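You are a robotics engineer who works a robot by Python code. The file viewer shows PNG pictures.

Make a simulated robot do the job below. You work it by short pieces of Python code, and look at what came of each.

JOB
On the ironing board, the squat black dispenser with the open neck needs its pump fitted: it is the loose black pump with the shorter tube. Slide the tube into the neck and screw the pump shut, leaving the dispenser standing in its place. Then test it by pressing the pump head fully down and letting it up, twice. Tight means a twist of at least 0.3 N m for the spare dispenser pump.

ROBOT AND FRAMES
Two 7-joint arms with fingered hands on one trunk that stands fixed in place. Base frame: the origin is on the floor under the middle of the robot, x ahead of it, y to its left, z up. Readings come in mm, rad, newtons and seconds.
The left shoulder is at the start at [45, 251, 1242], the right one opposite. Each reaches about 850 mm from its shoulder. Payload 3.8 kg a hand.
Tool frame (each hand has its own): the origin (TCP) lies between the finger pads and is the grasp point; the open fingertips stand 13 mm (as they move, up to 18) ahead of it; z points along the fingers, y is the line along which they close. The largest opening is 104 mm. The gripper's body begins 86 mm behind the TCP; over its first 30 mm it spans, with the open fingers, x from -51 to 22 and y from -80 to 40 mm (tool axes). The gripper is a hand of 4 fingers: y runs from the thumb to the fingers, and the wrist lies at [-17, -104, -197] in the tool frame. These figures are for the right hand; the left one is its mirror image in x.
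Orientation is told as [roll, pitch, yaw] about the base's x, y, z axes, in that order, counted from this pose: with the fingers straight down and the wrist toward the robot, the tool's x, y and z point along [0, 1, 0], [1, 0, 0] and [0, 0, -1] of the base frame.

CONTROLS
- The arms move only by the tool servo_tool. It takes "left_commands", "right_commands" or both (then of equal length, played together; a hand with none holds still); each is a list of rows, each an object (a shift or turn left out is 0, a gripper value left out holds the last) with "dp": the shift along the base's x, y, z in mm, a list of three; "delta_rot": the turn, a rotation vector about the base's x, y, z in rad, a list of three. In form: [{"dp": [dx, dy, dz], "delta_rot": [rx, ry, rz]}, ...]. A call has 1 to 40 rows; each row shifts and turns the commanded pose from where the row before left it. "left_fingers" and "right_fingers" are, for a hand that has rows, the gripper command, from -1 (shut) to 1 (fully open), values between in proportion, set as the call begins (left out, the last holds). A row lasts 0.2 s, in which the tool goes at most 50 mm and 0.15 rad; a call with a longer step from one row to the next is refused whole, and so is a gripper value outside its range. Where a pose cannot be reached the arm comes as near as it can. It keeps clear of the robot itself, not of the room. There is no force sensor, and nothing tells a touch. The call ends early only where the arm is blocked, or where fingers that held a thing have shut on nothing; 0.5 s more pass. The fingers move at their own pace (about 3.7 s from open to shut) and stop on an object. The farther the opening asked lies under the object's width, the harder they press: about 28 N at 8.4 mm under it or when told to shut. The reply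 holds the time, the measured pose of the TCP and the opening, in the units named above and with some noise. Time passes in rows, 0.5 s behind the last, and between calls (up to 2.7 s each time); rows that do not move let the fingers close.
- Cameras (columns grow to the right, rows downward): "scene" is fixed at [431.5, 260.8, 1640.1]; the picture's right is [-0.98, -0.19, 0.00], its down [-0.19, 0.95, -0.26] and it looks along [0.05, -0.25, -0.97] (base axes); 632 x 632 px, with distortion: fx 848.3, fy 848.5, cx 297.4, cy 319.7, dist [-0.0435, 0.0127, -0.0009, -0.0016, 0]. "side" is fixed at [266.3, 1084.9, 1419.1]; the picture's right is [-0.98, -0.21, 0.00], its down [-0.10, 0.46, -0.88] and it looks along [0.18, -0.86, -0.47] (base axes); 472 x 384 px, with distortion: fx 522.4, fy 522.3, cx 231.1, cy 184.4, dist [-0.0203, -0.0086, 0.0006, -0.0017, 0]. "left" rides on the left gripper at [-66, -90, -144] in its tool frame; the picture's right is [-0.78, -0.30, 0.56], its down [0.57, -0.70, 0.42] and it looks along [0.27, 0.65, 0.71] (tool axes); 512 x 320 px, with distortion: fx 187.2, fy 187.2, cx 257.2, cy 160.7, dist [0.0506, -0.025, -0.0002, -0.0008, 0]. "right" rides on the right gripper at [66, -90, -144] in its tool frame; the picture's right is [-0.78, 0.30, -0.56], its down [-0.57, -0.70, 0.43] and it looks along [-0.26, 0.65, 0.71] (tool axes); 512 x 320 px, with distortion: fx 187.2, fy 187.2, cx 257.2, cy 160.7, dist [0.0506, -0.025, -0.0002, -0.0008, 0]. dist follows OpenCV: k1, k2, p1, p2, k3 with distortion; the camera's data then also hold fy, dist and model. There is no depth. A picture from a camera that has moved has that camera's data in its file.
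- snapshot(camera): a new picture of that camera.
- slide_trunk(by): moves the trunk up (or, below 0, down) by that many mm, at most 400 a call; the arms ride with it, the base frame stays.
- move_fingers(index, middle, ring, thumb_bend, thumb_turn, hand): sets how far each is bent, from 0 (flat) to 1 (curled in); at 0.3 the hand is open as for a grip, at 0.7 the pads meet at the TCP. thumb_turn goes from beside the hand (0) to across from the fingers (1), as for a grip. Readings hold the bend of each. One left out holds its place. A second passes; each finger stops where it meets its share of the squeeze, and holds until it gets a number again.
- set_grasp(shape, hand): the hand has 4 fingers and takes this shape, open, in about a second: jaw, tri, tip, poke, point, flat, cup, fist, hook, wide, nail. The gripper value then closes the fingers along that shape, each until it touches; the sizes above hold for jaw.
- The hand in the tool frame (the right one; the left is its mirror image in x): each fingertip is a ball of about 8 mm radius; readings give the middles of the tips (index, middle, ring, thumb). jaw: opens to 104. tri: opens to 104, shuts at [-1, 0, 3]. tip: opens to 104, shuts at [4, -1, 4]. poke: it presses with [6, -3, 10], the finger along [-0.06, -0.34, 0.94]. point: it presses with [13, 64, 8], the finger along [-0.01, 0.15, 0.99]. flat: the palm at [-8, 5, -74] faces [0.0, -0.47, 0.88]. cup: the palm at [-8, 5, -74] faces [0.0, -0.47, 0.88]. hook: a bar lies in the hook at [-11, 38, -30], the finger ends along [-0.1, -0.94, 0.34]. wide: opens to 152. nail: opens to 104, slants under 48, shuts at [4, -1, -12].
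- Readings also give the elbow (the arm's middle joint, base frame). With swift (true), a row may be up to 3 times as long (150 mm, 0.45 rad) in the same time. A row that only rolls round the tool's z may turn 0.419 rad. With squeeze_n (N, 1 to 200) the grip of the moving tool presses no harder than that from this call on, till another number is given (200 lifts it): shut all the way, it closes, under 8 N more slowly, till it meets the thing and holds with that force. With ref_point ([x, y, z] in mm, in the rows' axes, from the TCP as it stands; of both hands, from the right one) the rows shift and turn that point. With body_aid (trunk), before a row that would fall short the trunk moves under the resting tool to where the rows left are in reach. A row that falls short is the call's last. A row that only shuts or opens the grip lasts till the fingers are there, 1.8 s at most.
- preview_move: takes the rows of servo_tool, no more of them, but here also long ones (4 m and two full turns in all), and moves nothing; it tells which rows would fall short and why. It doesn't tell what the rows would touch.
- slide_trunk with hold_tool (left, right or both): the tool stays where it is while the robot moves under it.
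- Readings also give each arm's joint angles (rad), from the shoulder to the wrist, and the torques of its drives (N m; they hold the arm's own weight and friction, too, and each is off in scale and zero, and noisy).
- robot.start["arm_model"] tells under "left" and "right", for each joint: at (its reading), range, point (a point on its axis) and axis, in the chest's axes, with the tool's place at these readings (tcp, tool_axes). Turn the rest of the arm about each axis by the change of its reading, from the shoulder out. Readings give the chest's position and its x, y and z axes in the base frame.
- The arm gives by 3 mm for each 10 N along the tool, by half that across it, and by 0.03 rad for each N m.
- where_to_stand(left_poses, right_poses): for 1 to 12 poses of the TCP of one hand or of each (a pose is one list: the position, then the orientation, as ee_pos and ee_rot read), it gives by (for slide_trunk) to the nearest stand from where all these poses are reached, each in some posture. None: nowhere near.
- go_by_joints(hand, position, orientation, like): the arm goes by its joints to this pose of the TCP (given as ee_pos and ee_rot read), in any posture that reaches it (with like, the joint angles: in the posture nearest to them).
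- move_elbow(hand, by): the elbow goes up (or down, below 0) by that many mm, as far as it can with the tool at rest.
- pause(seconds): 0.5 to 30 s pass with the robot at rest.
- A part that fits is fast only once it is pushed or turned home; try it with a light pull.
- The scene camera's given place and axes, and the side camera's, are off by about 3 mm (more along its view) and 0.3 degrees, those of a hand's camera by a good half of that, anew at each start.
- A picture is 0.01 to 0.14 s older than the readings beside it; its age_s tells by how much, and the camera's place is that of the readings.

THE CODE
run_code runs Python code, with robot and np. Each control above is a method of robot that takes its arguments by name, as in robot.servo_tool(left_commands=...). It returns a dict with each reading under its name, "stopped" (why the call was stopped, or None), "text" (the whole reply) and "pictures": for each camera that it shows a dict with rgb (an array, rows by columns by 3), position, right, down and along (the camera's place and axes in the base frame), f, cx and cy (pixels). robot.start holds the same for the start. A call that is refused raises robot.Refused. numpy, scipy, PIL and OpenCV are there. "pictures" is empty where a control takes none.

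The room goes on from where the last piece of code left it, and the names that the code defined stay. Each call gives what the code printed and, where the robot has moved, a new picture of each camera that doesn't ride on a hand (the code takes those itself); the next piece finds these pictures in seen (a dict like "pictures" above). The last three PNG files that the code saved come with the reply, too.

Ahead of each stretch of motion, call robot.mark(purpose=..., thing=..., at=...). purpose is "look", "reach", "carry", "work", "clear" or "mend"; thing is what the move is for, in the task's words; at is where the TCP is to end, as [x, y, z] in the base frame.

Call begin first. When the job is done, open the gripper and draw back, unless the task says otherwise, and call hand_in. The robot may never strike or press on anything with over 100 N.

Request:
begin()

```text
The code runs in /workdir/runs/start0.
clock: 0.0
left_ee_pos: [386.9, 314.4, 1042.5]
left_ee_rot: [-0.001, 0.0, -0.001]
left_width: 103.7
left_shape: jaw
left_bend: [0.3, 0.3, 0.3, 0.3, 0.98]
left_fingertips: [[-12.0, 58.5, 2.5], [11.0, 59.5, 4.0], [34.7, 59.7, 0.4], [0.2, -60.2, 1.6]]
left_joint angles: [0.316, 0.93, 0.005, 2.517, 0.864, -1.796, 0.728]
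left_joint torques: [7.26, 8.15, 6.15, 1.93, -0.46, 0.73, -0.07]
left_elbow: [121.2, 509.1, 1060.9]
right_ee_pos: [564.5, -66.6, 964.3]
right_ee_rot: [-0.002, 0.002, -0.002]
right_width: 103.7
right_shape: jaw
right_bend: [0.3, 0.3, 0.3, 0.3, 0.98]
right_fingertips: [[11.9, 59.4, 3.0], [-11.2, 60.0, 3.8], [-35.1, 59.6, 0.2], [0.3, -58.7, 0.9]]
right_joint angles: [0.883, 0.218, -0.82, 1.714, 0.274, -1.667, 0.834]
right_joint torques: [17.24, -1.99, 4.89, 4.49, -0.51, 0.46, 0.17]
right_elbow: [290.2, -300.3, 1040.8]
trunk travel left (down, up): [-393.0, 363.0]
chest position: [28.0, 2.5, 1241.5]
chest axes: [[0.9976, -0.0003, -0.0691], [0.0002, 1.0, -0.0009], [0.0691, 0.0009, 0.9976]]
at 0 s; pictures: scene, side
```

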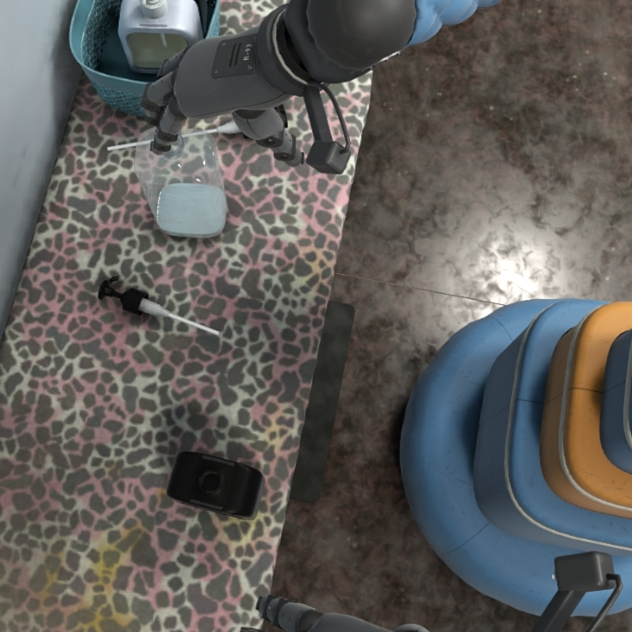

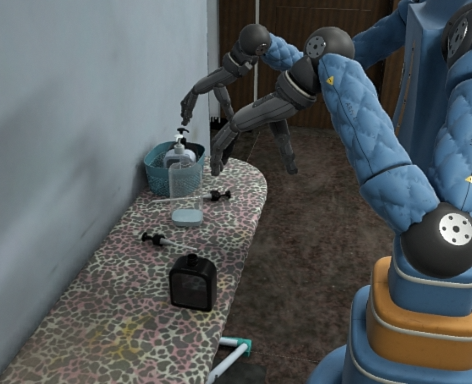

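```python
import cv2, numpy as np
from PIL import Image
print(robot.start.keys())
print(robot.start['arm_model'])
P={}
for c in ['scene','side','left','right']:
    r=robot.snapshot(camera=c)
    P[c]=r['pictures'][c]
    print(c,{k:v for k,v in P[c].items() if k!='rgb'})
def save(p,name,box=None,s=3):
    im=p['rgb'] if isinstance(p,dict) else p
    if box: im=im[box[1]:box[3],box[0]:box[2]]
    Image.fromarray(cv2.resize(np.ascontiguousarray(im),None,fx=s,fy=s,interpolation=cv2.INTER_CUBIC)).save(name)
save(P['side'],'side.png',(110,100,290,330),5)
save(P['left'],'left.png',None,2.5)
save(P['right'],'right.png',None,2.5)
```

```text
dict_keys(['stopped', 'text', 'clock', 'left_ee_pos', 'left_ee_rot', 'left_width', 'left_shape', 'left_bend', 'left_fingertips', 'left_joint angles', 'left_joint torques', 'left_elbow', 'right_ee_pos', 'right_ee_rot', 'right_width', 'right_shape', 'right_bend', 'right_fingertips', 'right_joint angles', 'right_joint torques', 'right_elbow', 'trunk travel left (down, up)', 'chest position', 'chest axes', 'pictures', 'arm_model'])
{'left': {'at': [0.31503, 0.92956, 0.00541, 2.51729, 0.86376, -1.79594, 0.7278], 'range': [[-1.15192, 2.96706], [-0.40143, 2.56563], [-2.56563, 2.56563], [0.03491, 2.51327], [-2.86234, 2.86234], [-2.00713, 2.00713], [-3.00197, 3.00197]], 'point': [[16.4, 180.5, 0.9], [16.4, 249.5, 0.9], [34.5, 327.1, -54.0], [104.7, 508.1, -172.7], [169.1, 460.3, -113.4], [250.6, 328.9, 17.2], [286.6, 329.0, -24.3]], 'axis': [[0.0001, -1.0, -0.0009], [0.9499, -0.0002, 0.3126], [-0.187, -0.8019, 0.5675], [0.2557, -0.5975, -0.76], [-0.4027, 0.6489, -0.6456], [-0.5021, -0.7463, -0.4369], [-0.6561, -0.0004, 0.7547]], 'slides': [False, False, False, False, False, False, False], 'tcp': [368.5, 312.2, -171.5], 'tool_axes': [[0.0002, 1.0, 0.0006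], [0.9976, -0.0002, 0.0698], [0.0698, 0.0006, -0.9976]]}, 'right': {'at': [0.88279, 0.21852, -0.81961, 1.71356, 0.27349, -1.66696, 0.83339], 'range': [[-1.15192, 2.96706], [-0.40143, 2.56563], [-2.56563, 2.56563], [0.03491, 2.51327], [-2.86234, 2.86234], [-2.00713, 2.00713], [-3.00197, 3.00197]], 'point': [[16.4, -182.8, 0.5], [16.4, -251.8, 0.5], [89.5, -272.7, -59.3], [276.5, -300.4, -186.1], [343.0, -233.6, -153.6], [432.3, -84.5, -49.9], [468.5, -84.5, -91.3]], 'axis': [[0.0001, -1.0, -0.0009], [-0.6328, 0.0007, -0.7743], [0.7559, -0.2162, -0.6179], [0.3479, -0.6669, 0.659], [0.4414, 0.7366, 0.5124], [0.5583, -0.6725, 0.4858], [0.6568, 0.0006, -0.7541]], 'slides': [False, False, False, False, False, False, False], 'tcp': [550.4, -67.6, -238.5], 'tool_axes': [[-0.0002, 1.0, 0.0006], [0.9975, 0.0002, 0.0708], [0.0708, 0.0006, -0.9975]]}}
scene {'position': array([ 431.5,  260.8, 1640.1]), 'right': array([-0.9813, -0.1926,  0.    ]), 'down': array([-0.1862,  0.9485, -0.2564]), 'along': array([ 0.0494, -0.2516, -0.9666]), 'f': 848.3, 'cx': 297.4, 'cy': 319.7, 'fy': 848.5, 'dist': array([-0.0435,  0.0127, -0.0009, -0.0016,  0.    ]), 'model': 'radial', 'age_s': 0.099}
side {'position': array([ 266.3, 1084.9, 1419.1]), 'right': array([-0.9782, -0.2079,  0.    ]), 'down': array([-0.0971,  0.4567, -0.8843]), 'along': array([ 0.1838, -0.865 , -0.4669]), 'f': 522.4, 'cx': 231.1, 'cy': 184.4, 'fy': 522.3, 'dist': array([-0.0203, -0.0086,  0.0006, -0.0017,  0.    ]), 'model': 'radial', 'age_s': 0.079}
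left {'position': array([ 298.1,  247.4, 1186.3]), 'right': array([-0.2968, -0.7762, -0.5562]), 'down': array([-0.7029,  0.5719, -0.423 ]), 'along': array([ 0.6464,  0.2655, -0.7153]), 'f': 187.2, 'cx': 257.2, 'cy': 160.7, 'fy': 187.2, 'dist': array([ 0.0506, -0.025 , -0.0002, -0.0008,  0.    ]), 'model': 'radial', 'age_s': 0.086}
right {'position': array([4.7370e+02, 1.0000e+00, 1.1083e+03]), 'right': array([ 0.2967, -0.7748,  0.5582]), 'down': array([-0.7011, -0.5735, -0.4235]), 'along': array([ 0.6483, -0.2657, -0.7135]), 'f': 187.2, 'cx': 257.2, 'cy': 160.7, 'fy': 187.2, 'dist': array([ 0.0506, -0.025 , -0.0002, -0.0008,  0.    ]), 'model': 'radial', 'age_s': 0.085}
at 0 s; pictures: side.png, left.png, right.png
```

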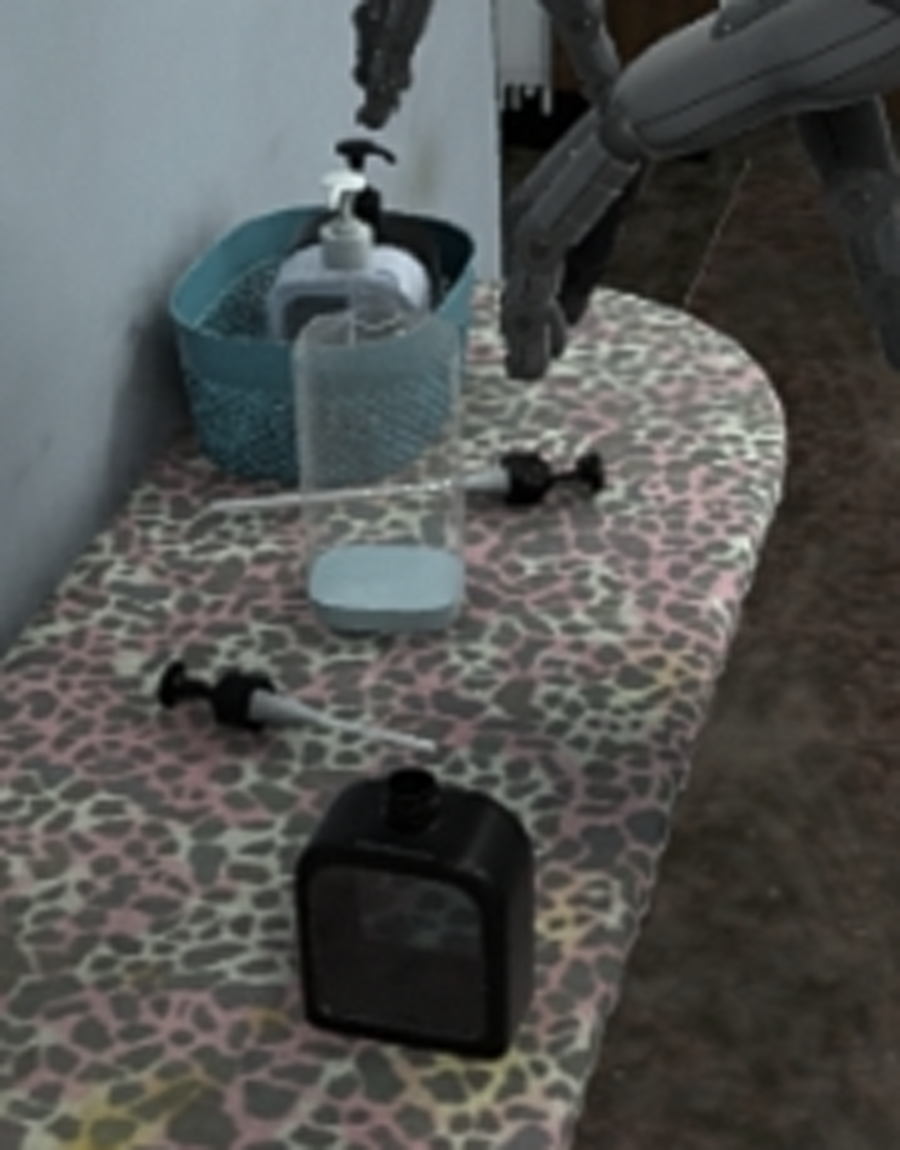

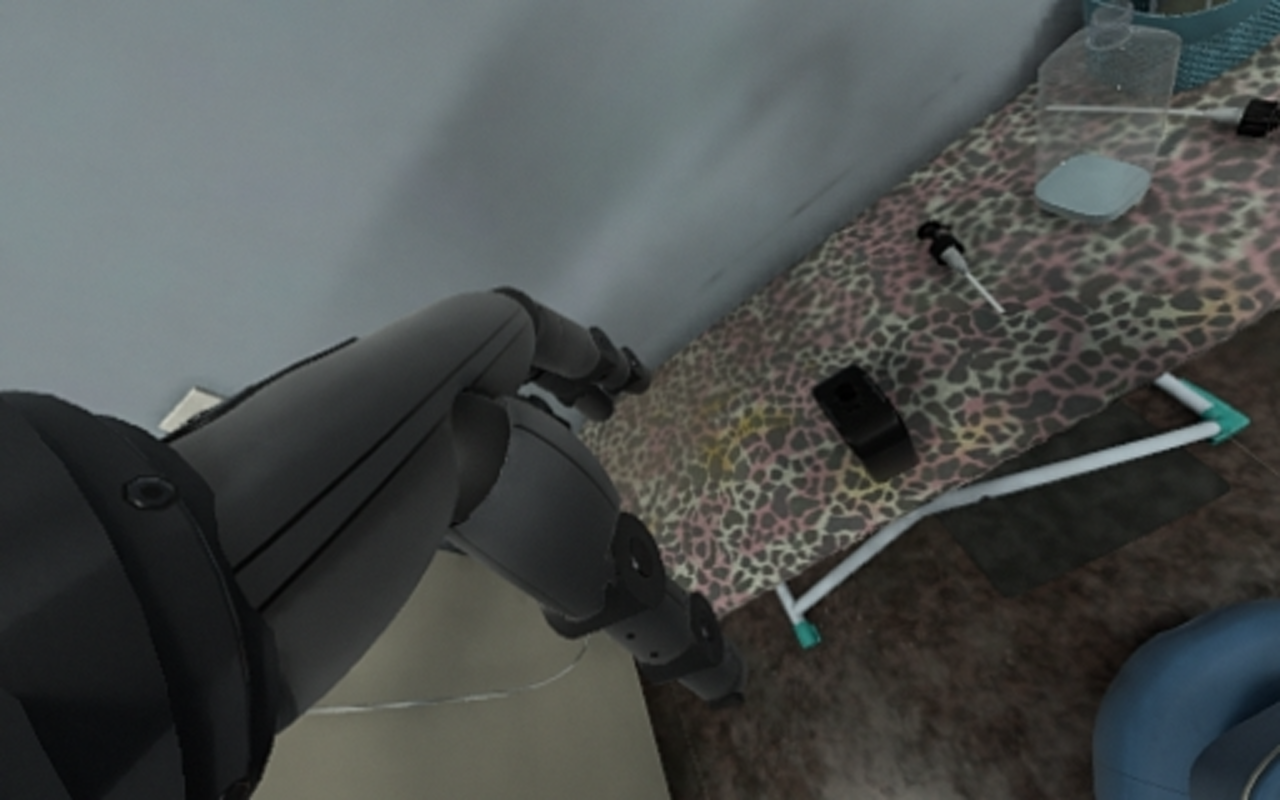

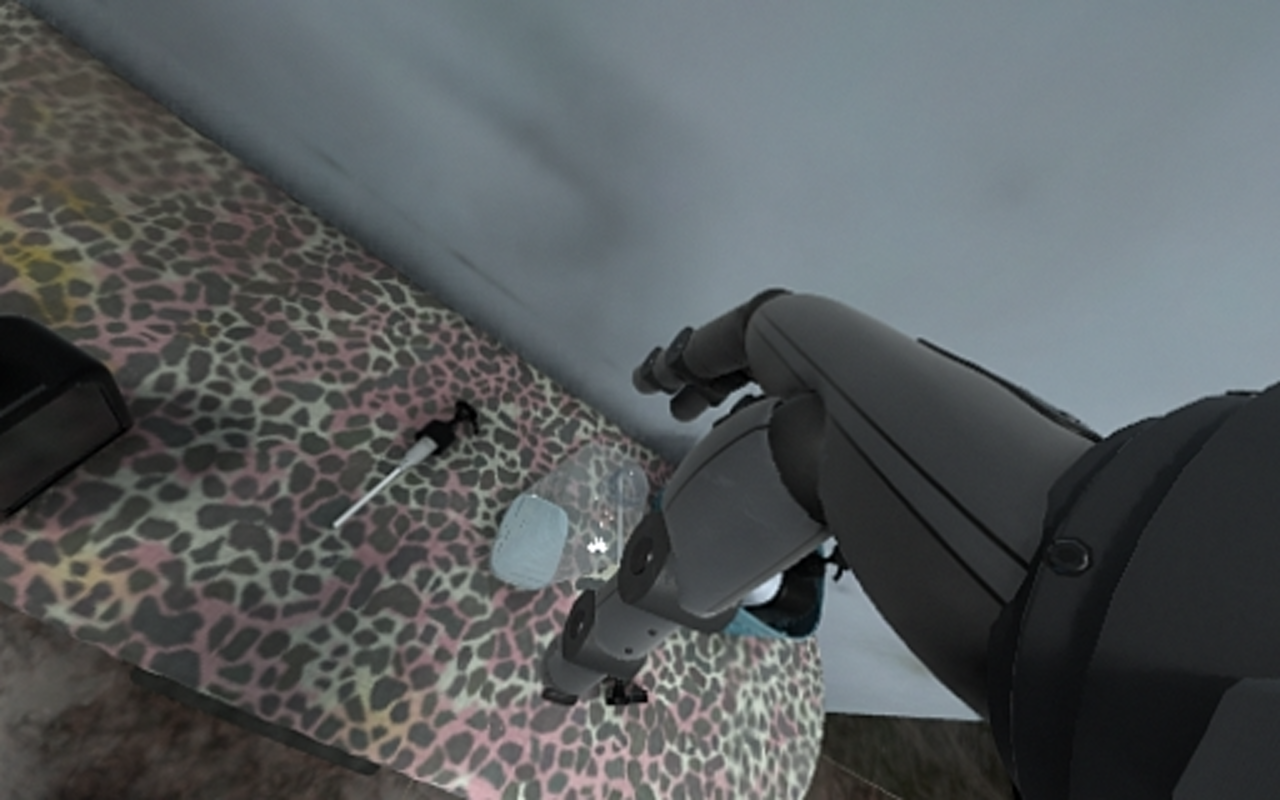

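```python
def avg(c,n=6):
    ims=[];
    for i in range(n):
        p=robot.snapshot(camera=c)['pictures'][c]; ims.append(p['rgb'].astype(float))
    p=dict(p); p['rgb']=np.mean(ims,0); return p
def crop(p,box,s=6,gamma=1.0,grid=10,pts=None):
    im=p['rgb'][box[1]:box[3],box[0]:box[2]].astype(np.float32)
    im=255*(np.clip(im,0,255)/255)**gamma
    im=cv2.resize(im,None,fx=s,fy=s,interpolation=cv2.INTER_CUBIC)
    im=np.ascontiguousarray(np.clip(im,0,255).astype(np.uint8))
    if grid:
        for u in range((box[0]//grid+1)*grid,box[2],grid):
            x=int((u-box[0]+0.5)*s); cv2.line(im,(x,0),(x,8),(255,255,0),1); cv2.putText(im,str(u),(x-12,20),0,0.4,(255,255,0),1)
            for v in range((box[1]//grid+1)*grid,box[3],grid):
                y=int((v-box[1]+0.5)*s); cv2.circle(im,(x,y),1,(0,255,255),-1)
        for v in range((box[1]//grid+1)*grid,box[3],grid):
            y=int((v-box[1]+0.5)*s); cv2.line(im,(0,y),(8,y),(255,255,0),1); cv2.putText(im,str(v),(10,y+4),0,0.4,(255,255,0),1)
    if pts is not None:
        for q in proj(p,pts):
            cv2.circle(im,(int((q[0]-box[0]+0.5)*s),int((q[1]-box[1]+0.5)*s)),1,(255,0,0),-1)
    return im
def proj(p,X):
    X=np.atleast_2d(np.array(X,float))-p['position']
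    R=np.array([p['right'],p['down'],p['along']])
    Xc=X@R.T
    K=np.array([[p['f'],0,p['cx']],[0,p['fy'],p['cy']],[0,0,1]])
    return cv2.projectPoints(Xc,np.zeros(3),np.zeros(3),K,np.array(p['dist']))[0][:,0]
def ray(p,uv):
    K=np.array([[p['f'],0,p['cx']],[0,p['fy'],p['cy']],[0,0,1]])
    n=cv2.undistortPointsIter(np.array([[uv]],float),K,np.array(p['dist']),None,None,(3,50,1e-9))[0,0]
    d=n[0]*p['right']+n[1]*p['down']+p['along']
    return np.array(p['position']),d/np.linalg.norm(d)
def tri(*obs):
    A=np.zeros((3,3));b=np.zeros(3);rs=[]
    for p,uv in obs:
        o,d=ray(p,uv);M=np.eye(3)-np.outer(d,d);A+=M;b+=M@o;rs.append((o,M))
    X=np.linalg.solve(A,b)
    return X.round(1),[round(float(np.linalg.norm(M@(X-o))),1) for o,M in rs]
def onz(p,uv,z):
    o,d=ray(p,uv);return o+d*(z-o[2])/d[2]
def out(name,*ims):
    h=max(i.shape[0] for i in ims)
    Image.fromarray(np.hstack([np.pad(i,((0,h-i.shape[0]),(0,4),(0,0))) for i in ims])).save(name)
np.set_printoptions(suppress=True,precision=3,linewidth=150)
P0={c:avg(c) for c in ['scene','side','left','right']}
out('a.png',crop(P0['scene'],(85,260,235,350),8,0.6))
out('b.png',crop(P0['scene'],(155,435,275,530),7,0.45),crop(P0['side'],(160,245,225,320),9,0.45))
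out('c.png',crop(P0['side'],(135,222,205,258),10,0.6),crop(P0['right'],(125,150,205,220),9,0.6))
print(robot.snapshot(camera='scene')['clock'])
```

```text
Traceback (most recent call last):
  File "code2", line 50, in <module>
    print(robot.snapshot(camera='scene')['clock'])
          ~~~~~~~~~~~~~~~~~~~~~~~~~~~~~~^^^^^^^^^
KeyError: 'clock'
at 0 s; pictures: a.png, b.png, c.png
```

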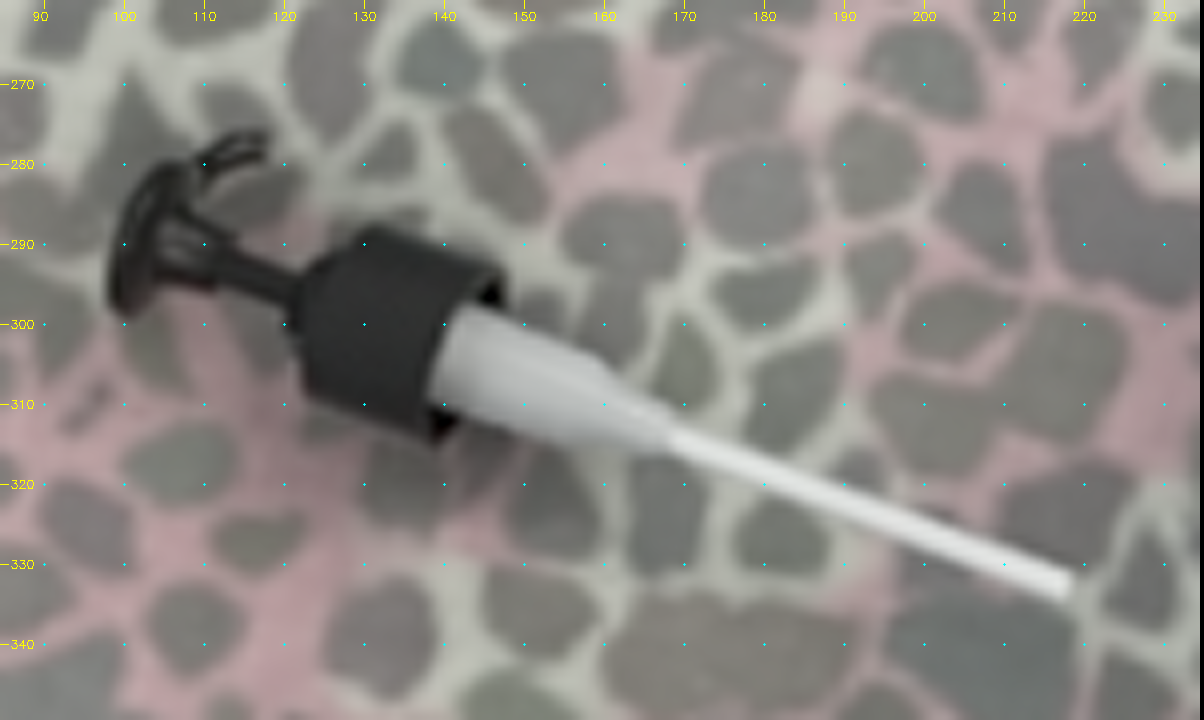

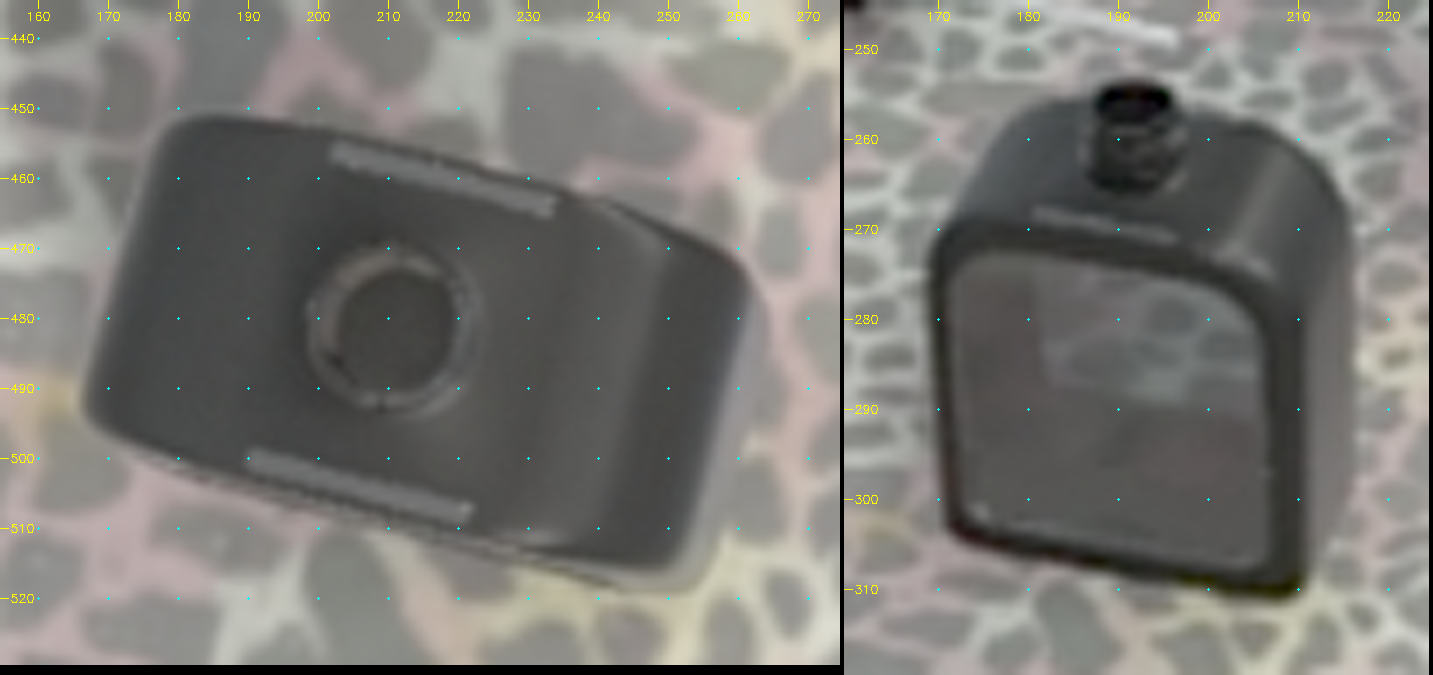

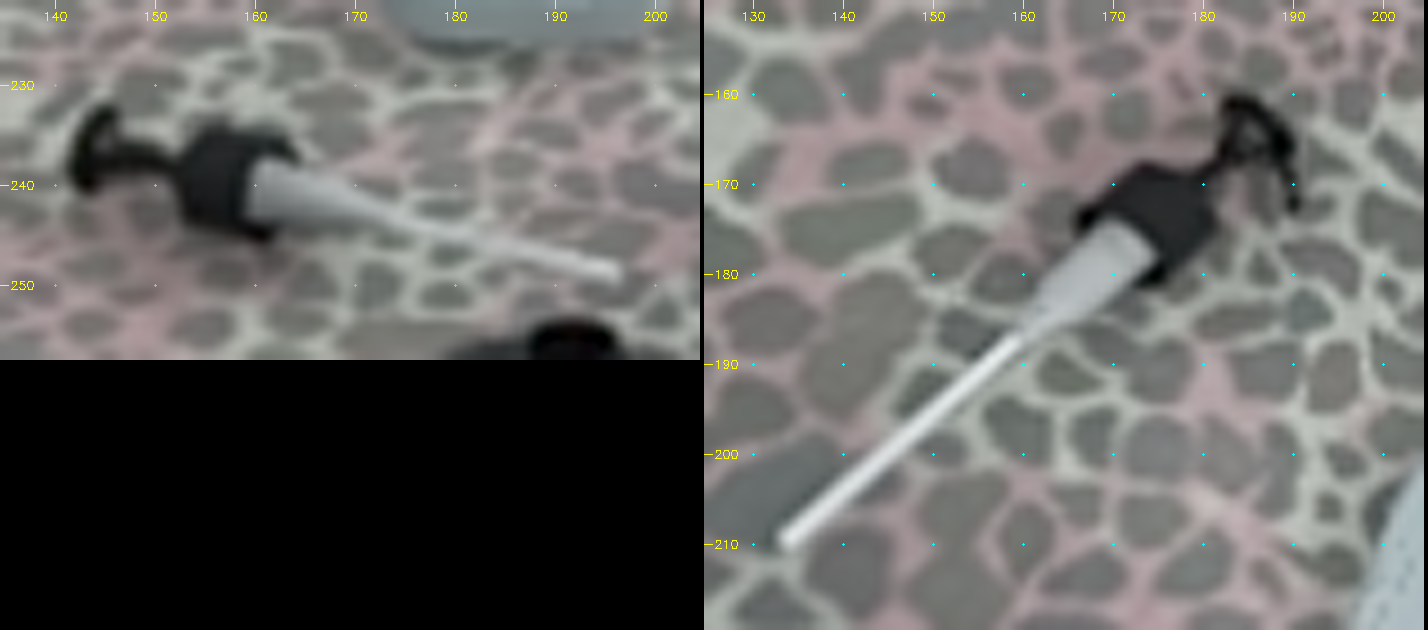

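```python
S,D,L,Rr=P0['scene'],P0['side'],P0['left'],P0['right']
print('tip',tri((S,(218.3,332.8)),(D,(196.5,248.7)),(Rr,(133.5,210))))
print('tube start',tri((S,(168.3,314)),(D,(175,243.5)),(Rr,(159.5,187))))
print('collar',tri((S,(134.8,301.3)),(D,(158,239.6)),(Rr,(173.8,174.3))))
print('head',tri((S,(101.5,288.8)),(D,(143,236.3)),(Rr,(186.7,163.2))))
print('spout',tri((S,(117.5,277.5)),(Rr,(190,172.6))))
print('neck',tri((S,(210,481.7)),(D,(191.7,255.8))))
out('a.png',crop(L,(318,138,375,198),10,0.45),crop(L,(360,82,410,132),10,0.6))
out('b.png',crop(S,(90,90,310,250),6,0.7,20))
```

```text
tip (array([575.7,  36.8, 659.2]), [5.3, 2.6, 3.3])
tube start (array([638.3,  25.9, 660. ]), [4.3, 0.1, 4.3])
collar (array([683. ,  18.9, 660.3]), [5.3, 3.3, 2.9])
head (array([726.9,  11.2, 659.5]), [5.5, 3.3, 3.1])
spout (array([710.1,  -8.5, 656. ]), [4.2, 4.2])
neck (array([532.4, 218.5, 772.1]), [2.7, 2.7])
at 0 s; pictures: a.png, b.png
```

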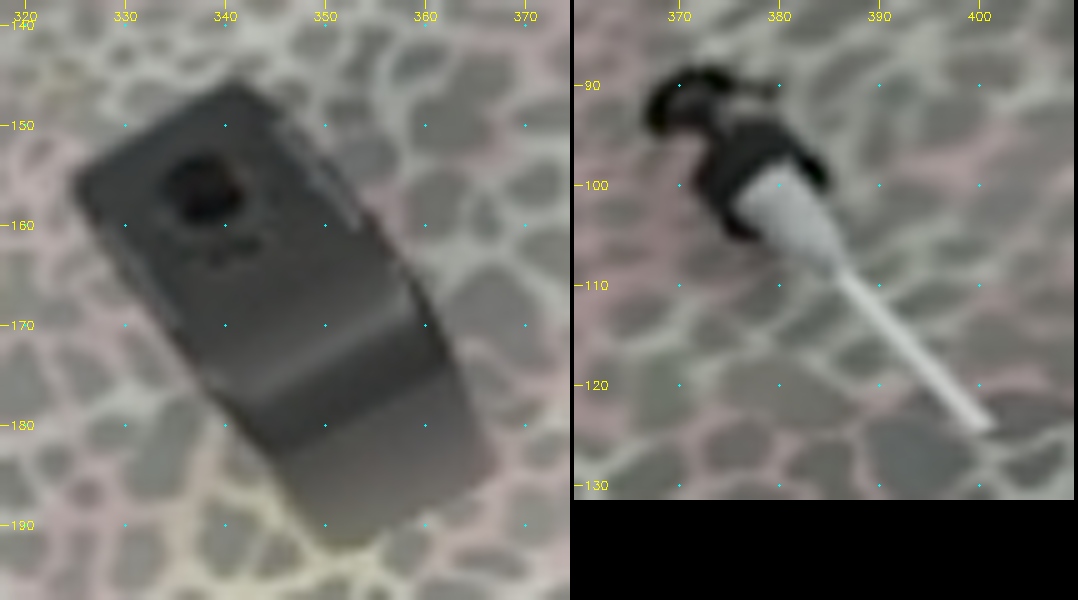

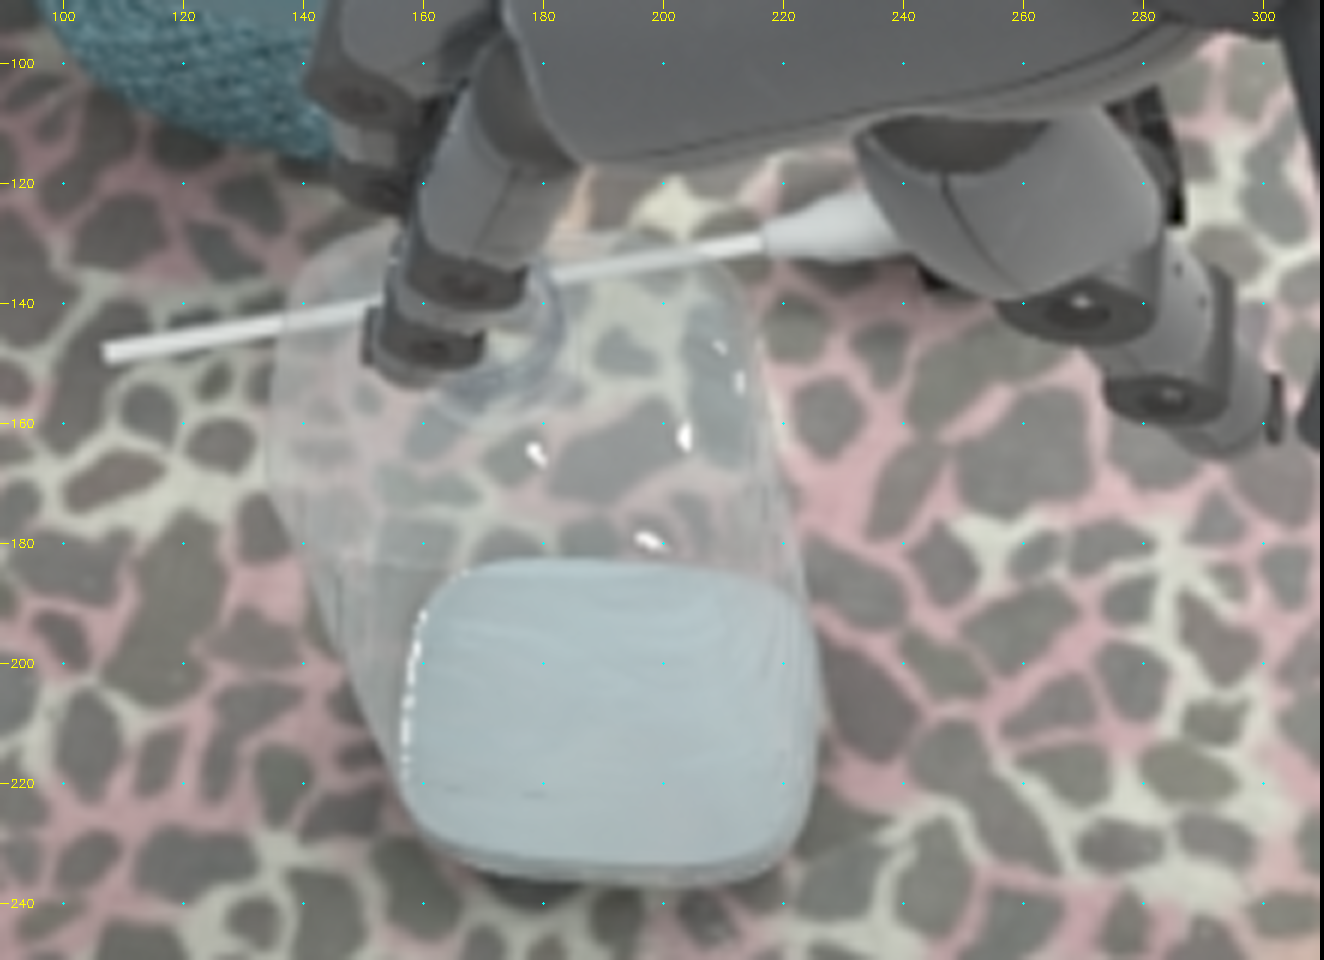

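```python
from scipy.spatial.transform import Rotation as Rot
from scipy.optimize import least_squares
def rect(p,z,x0=440,x1=840,y0=-300,y1=500):
    xs,ys=np.meshgrid(np.arange(x0,x1),np.arange(y0,y1))
    X=np.stack([xs,ys,np.full(xs.shape,z)],-1).reshape(-1,3).astype(float)
    uv=fproj(p,X).reshape(*xs.shape,2).astype(np.float32)
    return cv2.remap(p['rgb'].astype(np.float32),uv[...,0],uv[...,1],cv2.INTER_CUBIC)
def fproj(p,X):
    X=np.atleast_2d(np.array(X,float))-p['position']
    Xc=X@np.array([p['right'],p['down'],p['along']]).T
    x=Xc[:,0]/Xc[:,2];y=Xc[:,1]/Xc[:,2];r2=x*x+y*y
    k1,k2,p1,p2,k3=p['dist'];rr=np.minimum(r2,3.2);g=1+k1*rr+k2*rr*rr
    return np.stack([p['f']*(x*g+2*p1*x*y+p2*(r2+2*x*x))+p['cx'],p['fy']*(y*g+p1*(r2+2*y*y)+2*p2*x*y)+p['cy']],-1)
proj=fproj
def matches(pa,pb,z=645,h=22,sr=16,th=0.8,step=25):
    A=rect(pa,z).mean(2);B=rect(pb,z).mean(2);res=[]
    A=cv2.GaussianBlur(A,(0,0),1.2);B=cv2.GaussianBlur(B,(0,0),0.8)
    for y in range(h+sr,A.shape[0]-h-sr,step):
        for x in range(h+sr,A.shape[1]-h-sr,step):
            t=A[y-h:y+h+1,x-h:x+h+1];w=B[y-h-sr:y+h+sr+1,x-h-sr:x+h+sr+1]
            if t.std()<10 or t.min()<35 or B[y-h:y+h+1,x-h:x+h+1].min()<20: continue
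            m=cv2.matchTemplate(w,t,cv2.TM_CCOEFF_NORMED);_,mx,_,(i,j)=cv2.minMaxLoc(m)
            if mx<th or min(i,j)==0 or max(i,j)==2*sr: continue
            di=0.5*(m[j,i-1]-m[j,i+1])/(m[j,i-1]-2*mx+m[j,i+1]);dj=0.5*(m[j-1,i]-m[j+1,i])/(m[j-1,i]-2*mx+m[j+1,i])
            Xa=[440+x,-300+y,z];Xb=[440+x+i+di-sr,-300+y+j+dj-sr,z]
            res.append((*proj(pa,Xa)[0],*proj(pb,Xb)[0],Xa[0],Xa[1],Xb[0]-Xa[0],Xb[1]-Xa[1]))
    return np.array(res)
M={c:matches(S,P0[c]) for c in ['side','left','right']}
for c in M: print(c,len(M[c]),np.median(M[c][:,6:],0),M[c][:,6:].std(0))
def corr(p,d):
    q=dict(p);R=np.array([p['right'],p['down'],p['along']]).T
    U,_,Vt=np.linalg.svd(R);R=U@Vt
    q['position']=np.array(p['position'])+R@d[:3];R2=R@Rot.from_rotvec(d[3:6]).as_matrix()
    q['right'],q['down'],q['along']=R2.T;return q
def rays(p,uv):
    K=np.array([[p['f'],0,p['cx']],[0,p['fy'],p['cy']],[0,0,1]])
    n=cv2.undistortPointsIter(np.array(uv,float).reshape(-1,1,2),K,np.array(p['dist']),None,None,(3,50,1e-9))[:,0]
    return n[:,:1]*p['right']+n[:,1:]*p['down']+p['along']
cams=['scene','side','left','right']
sig=np.concatenate([[2.2,2.2,4,.004,.004,.004]]*2+[[1.3,1.3,2.2,.0028,.0028,.0028]]*2)
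views=[(c,P0[c],M[c]) for c in M]
extra=[[('scene',S,(210,481.7)),('side',D,(191.7,255.8)),('left',L,(337.8,156.3))]]
def resid(v):
    d={c:v[6*i:6*i+6]*sig[6*i:6*i+6] for i,c in enumerate(cams)};z=v[24]
    Sc=corr(S,d['scene']);r=[v[:24]]
    for c,p,m in views:
        dd=rays(Sc,m[:,:2]);X=Sc['position']+dd*((z-Sc['position'][2])/dd[:,2:])
        e=(proj(corr(p,d[c]),X)-m[:,2:4]).ravel()/0.3
        r.append(e/(1+e*e/4)**0.25)
    for k,ob in enumerate(extra):
        for c,p,uv in ob: r.append((proj(corr(p,d[c]),v[25+3*k:28+3*k])[0]-uv)/0.4)
    return np.concatenate(r)
sol=least_squares(resid,np.r_[np.zeros(24),645,532,218,772])
print(sol.x[:24].reshape(4,6),sol.x[24:],np.sqrt(np.diag(np.linalg.inv(sol.jac.T@sol.jac)))[24:],np.std(sol.fun[24:]),sol.fun[-6:])
CD={c:sol.x[6*i:6*i+6]*sig[6*i:6*i+6] for i,c in enumerate(cams)}
Sc,Dc,Lc,Rc=[corr(P0[c],CD[c]) for c in cams]
print('tip',tri((Sc,(218.3,332.8)),(Dc,(196.5,248.7)),(Rc,(133.5,210)),(Lc,(400.8,124.3))))
print('tube start',tri((Sc,(168.3,314)),(Dc,(175,243.5)),(Rc,(159.5,187))))
print('collar',tri((Sc,(134.8,301.3)),(Dc,(158,239.6)),(Rc,(173.8,174.3)),(Lc,(378.2,99.3))))
print('head',tri((Sc,(101.5,288.8)),(Dc,(143,236.3)),(Rc,(186.7,163.2))))
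print('spout',tri((Sc,(117.5,277.5)),(Rc,(190,172.6))))
out('a.png',*[np.clip(rect(p,sol.x[24]),0,255).astype(np.uint8) for p in (Sc,Dc,Lc,Rc)])
```

```text
side 165 [ 7.27  -0.954] [1.041 1.341]
left 202 [ 5.71  -5.025] [1.566 1.186]
right 174 [ 6.631 -5.167] [1.339 1.099]
[[-0.946 -1.411 -0.483  0.555 -0.558 -1.289]
 [ 0.949 -0.015  0.668 -0.291 -0.088 -0.294]
 [-0.59   0.879  0.969  0.057  0.525  0.914]
 [ 0.191  0.097 -0.273 -1.062 -0.776  0.785]] [641.639 534.484 214.187 767.934] [2.137 1.287 1.015 2.036] 0.43492738428689787 [-0.069 -0.207  0.013 -0.154 -0.232  0.569]
tip (array([576.7,  35. , 657.3]), [0.1, 0.2, 0.2, 0.4])
tube start (array([639.7,  24.1, 657.8]), [1.2, 2.8, 1.6])
collar (array([684.5,  16.7, 657.6]), [0.1, 0.6, 0.4, 0.9])
head (array([728.7,   9.3, 656.9]), [0.3, 0.3, 0.1])
spout (array([715.6, -11.1, 648.2]), [0.3, 0.3])
at 0 s; pictures: a.png
```

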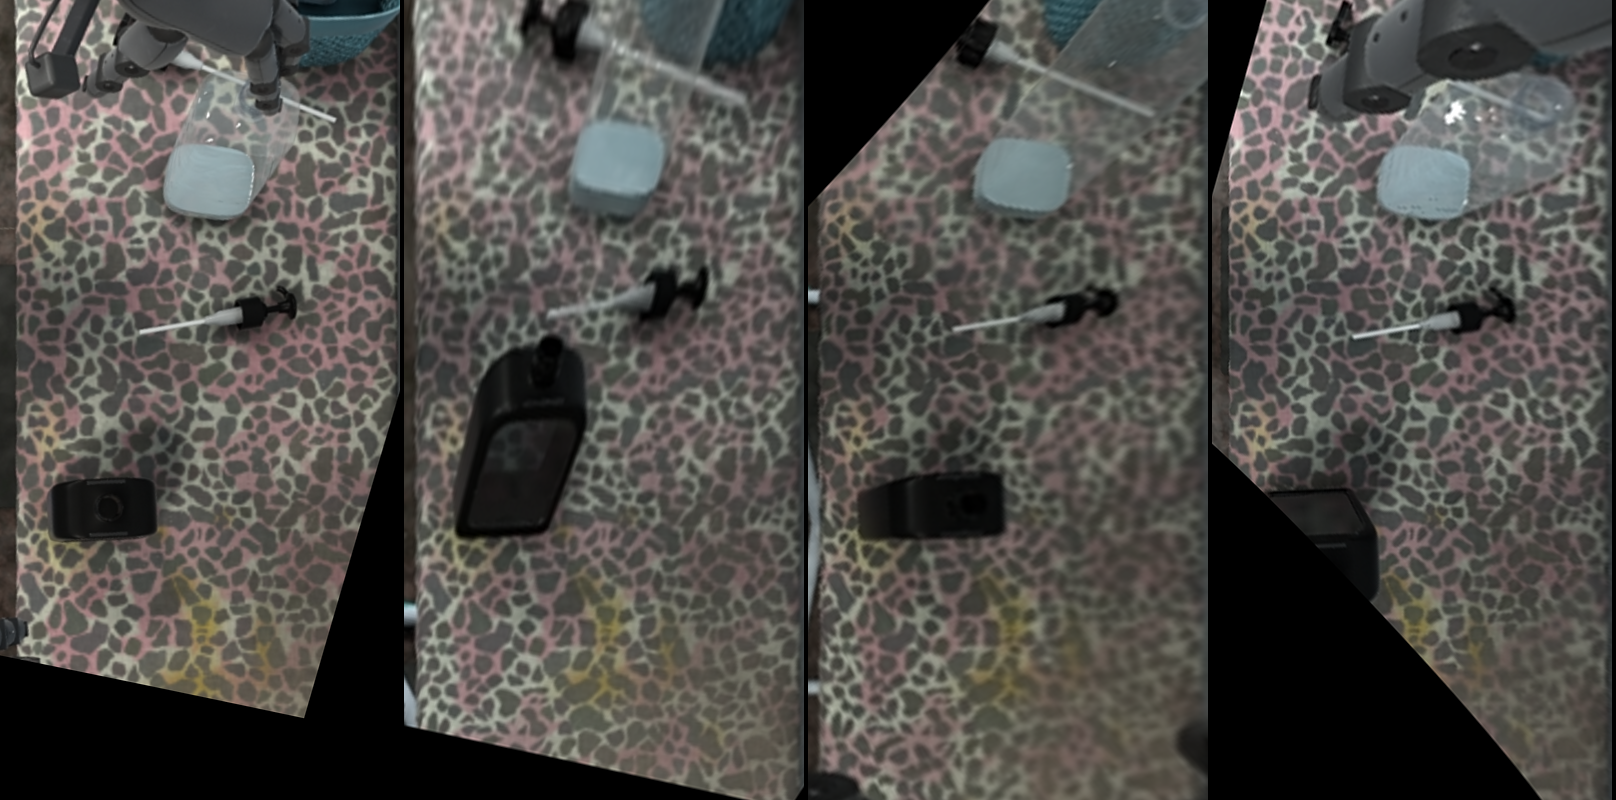

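```python
R0=np.array([[0,1,0],[1,0,0],[0,0,-1.]]).T
def rpy2R(r): return Rot.from_euler('xyz',r).as_matrix()@R0
def R2rpy(R): return Rot.from_matrix(R@R0.T).as_euler('xyz')
def Rax(a,deg): return Rot.from_rotvec(np.array(a,float)/np.linalg.norm(a)*np.radians(deg)).as_matrix()
def RZ(d): return Rax([0,0,1],d)
def pose(p,R): return [float(v) for v in list(p)+list(R2rpy(R))]
import warnings; warnings.filterwarnings('ignore')
Rpick=RZ(-99.6)@R0
print(Rpick)
def w(**k):
    try:
        r=robot.where_to_stand(**k); return r['text']
    except robot.Refused as e: return 'REF '+str(e)
for t in [-20,0,10,20]:
    R=Rpick@Rax([0,1,0],t)
    print(t,R[:,2],'L',w(left_poses=[pose([684,17,660],R)]),'| R',w(right_poses=[pose([684,17,660],R)]))
for y in range(-180,181,45):
    print(y,'L',w(left_poses=[pose([534,214,768],RZ(y)@R0)]),'| R',w(right_poses=[pose([534,214,768],RZ(y)@R0)]))
# geometry
for n,uv in dict(c1=(130.3,287.3),c2=(147.8,293.7),c3=(139.5,315.3),c4=(122.2,308.8),top=(99.5,288),h1=(100,299),h2=(106.5,279.5),st=(121,296.3),hb=(113,293),b1=(144,297.5),b2=(139,309.5)).items():
    X=onz(Sc,uv,657.5); u=np.array([0.986,-0.167,0]); v=np.array([0.167,0.986,0]); print(n,X,(X-[684.5,16.7,0])@u,(X-[684.5,16.7,0])@v)
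print('clear neck',tri((Lc,(445,6)),(Dc,(185,157))))
print('bottle bottom',onz(Dc,(171,304),642),onz(Dc,(210,311.5),642), onz(Lc,(351,192.5),642),onz(Lc,(367,184.5),642))
```

```text
[[ 0.986 -0.167  0.   ]
 [-0.167 -0.986  0.   ]
 [ 0.     0.    -1.   ]]
-20 [-0.337  0.057 -0.94 ] L by: None | R by: None
0 [ 0.  0. -1.] L by: -300.0 | R by: None
10 [ 0.171 -0.029 -0.985] L by: -300.0 | R by: None
20 [ 0.337 -0.057 -0.94 ] L by: -300.0 | R by: None
-180 L by: -300.0 | R by: None
-135 L by: -300.0 | R by: None
-90 L by: -200.0 | R by: None
-45 L by: -100.0 | R by: None
0 L by: 0.0 | R by: -300.0
45 L by: 0.0 | R by: -300.0
90 L by: -100.0 | R by: -300.0
135 L by: -300.0 | R by: None
180 L by: -300.0 | R by: None
c1 [694.278   0.693 657.5  ] 12.314430383379017 -14.150382427937576
c2 [671.404   4.364 657.5  ] -10.85219648373716 -14.350609864608527
c3 [674.635  32.728 657.5  ] -12.403728509119894 14.156187137903537
c4 [697.157  28.978 657.5  ] 10.42909414436744 14.219510613707639
top [730.881   8.98  657.5  ] 47.02124065511118 0.13390841750422494
h1 [726.697  22.358 657.5  ] 40.661618317996904 12.625979650878058
h2 [725.275  -3.207 657.5  ] 43.52881290595374 -12.818892213233998
st [702.529  14.    657.5  ] 18.227624726086784 0.34861422565465044
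hb [713.125  11.876 657.5  ] 29.030050338228506 0.023554056036635435
b1 [674.76    9.943 657.5  ] -8.475501334477908 -8.288765814118596
b2 [677.006  25.802 657.5  ] -8.908801759675868 7.7236247614756595
clear neck (array([ 643.9, -114.5,  838.2]), [0.4, 0.4])
bottle bottom [581.78  230.982 642.   ] [491.331 236.538 642.   ] [492.764 237.153 642.   ] [490.218 193.264 642.   ]
at 0 s; pictures: scene, side
```

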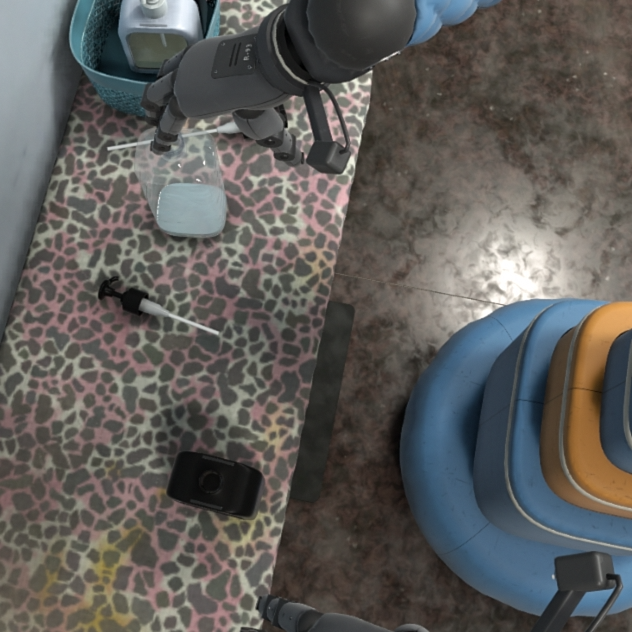

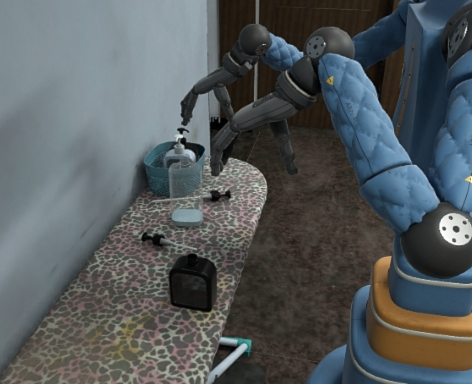

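```python
import time
AM=robot.start['arm_model']
def fk(h,q,chest):
    m=AM[h];R=np.eye(3);t=np.zeros(3);pts=[];ax=[]
    for i in range(7):
        a=np.array(m['axis'][i]);a/=np.linalg.norm(a);p=np.array(m['point'][i])
        pts.append(R@p+t);ax.append(R@a)
        Ri=Rot.from_rotvec(a*(q[i]-m['at'][i])).as_matrix()
        t=R@(p-Ri@p)+t;R=R@Ri
    cp,C=chest
    return cp+C@(R@np.array(m['tcp'])+t),C@R@np.array(m['tool_axes']).T,cp+np.array(pts)@C.T,np.array(ax)@C.T
def chest(r): return np.array(r['chest position']),np.array(r['chest axes']).T
st=robot.start
print(fk('left',st['left_joint angles'],chest(st))[:3])
q=np.array(st['left_joint angles']);
for e in [0.035,0.2,0.4,2.5]:
    q[3]=e;pts=fk('left',q,chest(st))[2];print(e,np.linalg.norm(pts[5]-pts[1]))
t0=time.time()
for x in [640,660,680,700,720,740,760,780]:
    print(x,w(left_poses=[pose([x,17,662],Rpick)]),round(time.time()-t0,1))
RH=np.array([[0,0,1],[1,0,0],[0,1,0.]]).T
for t in [0,15,30]:
    R=Rax([1,0,0],-t)@RH
    print('H1',t,R[:,2],w(right_poses=[pose([535,210,700],R)]))
```

```text
(array([ 383.964,  314.51 , 1044.864]), array([[ 0.   ,  1.   ,  0.001],
       [ 1.   , -0.   , -0.   ],
       [-0.   ,  0.001, -1.   ]]), array([[  44.459,  182.996, 1241.102],
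       [  44.473,  251.996, 1241.04 ],
       [  58.797,  329.566, 1184.998],
       [ 120.765,  510.491, 1061.697],
       [ 189.078,  462.708, 1116.459],
       [ 279.334,  331.356, 1241.219],
       [ 312.392,  331.423, 1197.339]]))
0.035 620.9516819359574
0.2 622.8230094366139
0.4 619.4212606361884
2.5 252.73149986609766
640 by: -300.0 0.1
660 by: -300.0 0.3
680 by: -300.0 0.4
700 by: None 0.5
720 by: None 0.7
740 by: None 0.8
760 by: None 0.9
780 by: None 1.1
H1 0 [0. 1. 0.] by: -300.0
H1 15 [ 0.     0.966 -0.259] by: -300.0
H1 30 [ 0.     0.866 -0.5  ] by: -200.0
at 0 s; pictures: scene, side
```

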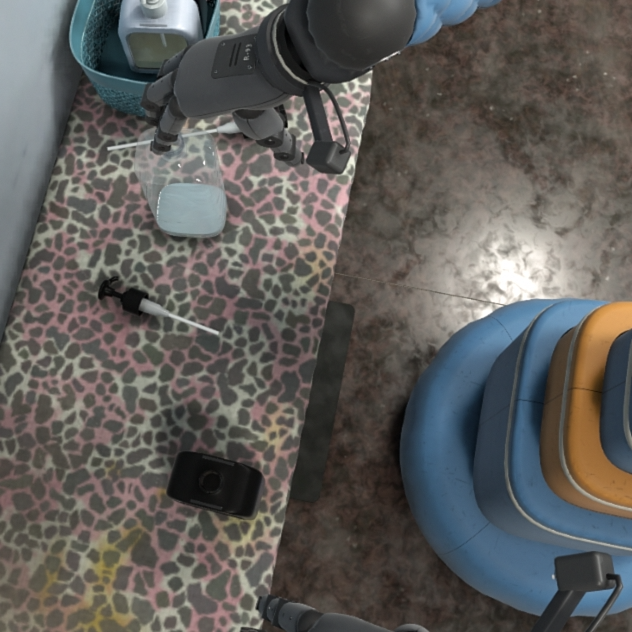

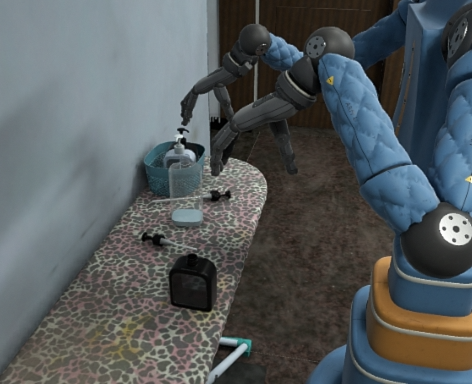

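```python
def by(p,R,h='left'):
    return robot.where_to_stand(**{h+'_poses':[pose(p,R)]})['by']
for t in [0,5,10]:
    R=Rpick@Rax([0,1,0],t)
    print(t,[(x,by([x,17,662],R)) for x in range(676,745,4)])
# wrist reach probe, straight ahead of left shoulder
R=Rax([0,1,0],-30)@R0
wl=R@np.array([17,-104,-197])
for z in [600,750,900,1050,1200]:
    prev='x';o=[]
    for x in range(300,800,5):
        b=by(np.array([x,251,z])-wl,R)
        if b!=prev:o.append((x,b));prev=b
    print(z,o)
```

```text
0 [(676, -300.0), (680, -300.0), (684, -300.0), (688, None), (692, None), (696, None), (700, None), (704, None), (708, None), (712, None), (716, None), (720, None), (724, None), (728, None), (732, None), (736, None), (740, None), (744, None)]
5 [(676, -300.0), (680, -300.0), (684, -300.0), (688, -300.0), (692, -300.0), (696, -300.0), (700, -300.0), (704, -300.0), (708, None), (712, None), (716, None), (720, None), (724, None), (728, None), (732, None), (736, None), (740, None), (744, None)]
10 [(676, -300.0), (680, -300.0), (684, -300.0), (688, -300.0), (692, -300.0), (696, -300.0), (700, -300.0), (704, -300.0), (708, -300.0), (712, -300.0), (716, -300.0), (720, -300.0), (724, None), (728, None), (732, None), (736, None), (740, None), (744, None)]
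600 [(300, -200.0), (355, -300.0), (640, None)]
750 [(300, -100.0), (390, -200.0), (520, -300.0), (715, None)]
900 [(300, 0.0), (415, -100.0), (515, -200.0), (595, -300.0), (745, None)]
1050 [(300, 0.0), (515, -100.0), (570, -200.0), (610, -300.0), (735, None)]
1200 [(300, 0.0), (550, -100.0), (575, -200.0), (680, -300.0), (685, None)]
at 0 s; pictures: scene, side
```

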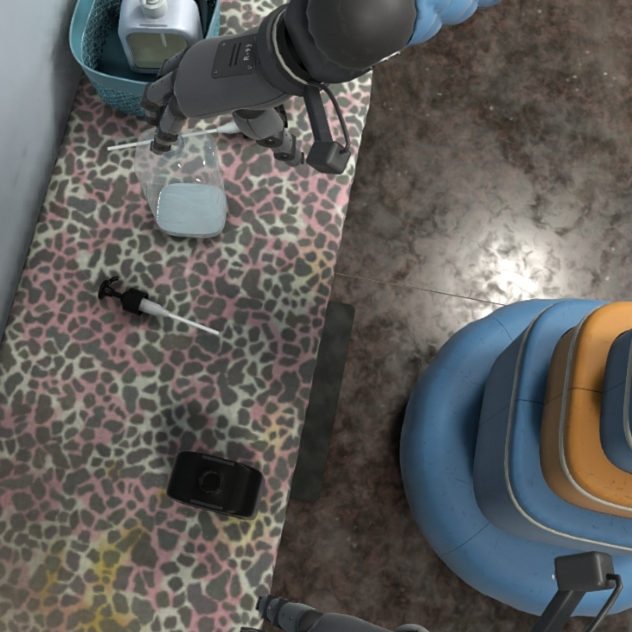

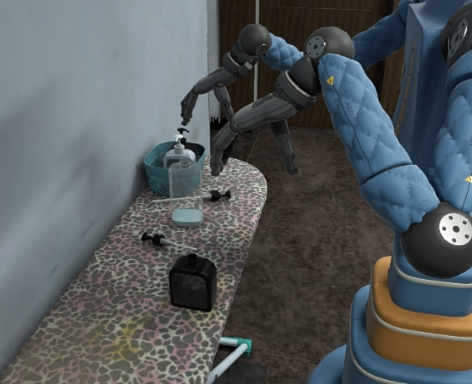

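```python
from scipy.spatial.transform import Slerp, RotationSpline
from scipy.interpolate import PchipInterpolator
ST=dict(robot.start)
def cur(h): return np.array(ST[h+'_ee_pos'],float),rpy2R(ST[h+'_ee_rot'])
def upd(r,hs=('left','right'),quiet=False):
    ST.update(r)
    if quiet: return r
    print('t',r.get('clock'),'stopped',r['stopped'])
    for h in hs:
        print(h,r[h+'_ee_pos'],r[h+'_ee_rot'],'w',r[h+'_width'],'q',r[h+'_joint angles'],'\n   tq',r[h+'_joint torques'],'el',r[h+'_elbow'],'\n   tips',r[h+'_fingertips'],r[h+'_bend'])
    return r
def curve(wps,v=40,wv=0.13,n=None,ease=True):
    ps=np.array([a for a,b in wps],float);Rs=Rot.from_matrix([b for a,b in wps])
    seg=np.maximum(np.linalg.norm(np.diff(ps,axis=0),axis=1)/v,(Rs[1:]*Rs[:-1].inv()).magnitude()/wv)+1e-6
    s=np.r_[0,np.cumsum(seg)]
    f=PchipInterpolator(s,ps);g=Slerp(s,Rs)
    n=n or int(np.ceil(s[-1]))+(1 if ease else 0)
    wt=np.ones(n)
    if ease and n>2: wt[0]=wt[-1]=0.5
    t=np.clip(np.r_[0,np.cumsum(wt)]/wt.sum()*s[-1],0,s[-1])
    return f(t),g(t)
def torows(p,R): return [{'dp':[float(x) for x in p[i+1]-p[i]],'delta_rot':[float(x) for x in (R[i+1]*R[i].inv()).as_rotvec()]} for i in range(len(p)-1)]
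def rows(h,wps,start=None,**k): return torows(*curve([start or cur(h)]+list(wps),**k))
rl=rows('left',[([595,90,1100],Rpick)])
print(len(rl),robot.preview_move(left_commands=rl)['text'])
```

```text
15 every row is in reach
left fingertips at the last pose, as now bent (base frame): [[573.0, 33.0, 1099.0], [595.0, 28.0, 1098.0], [619.0, 24.0, 1102.0], [604.0, 148.0, 1101.0]]
at 0 s; pictures: scene, side
```

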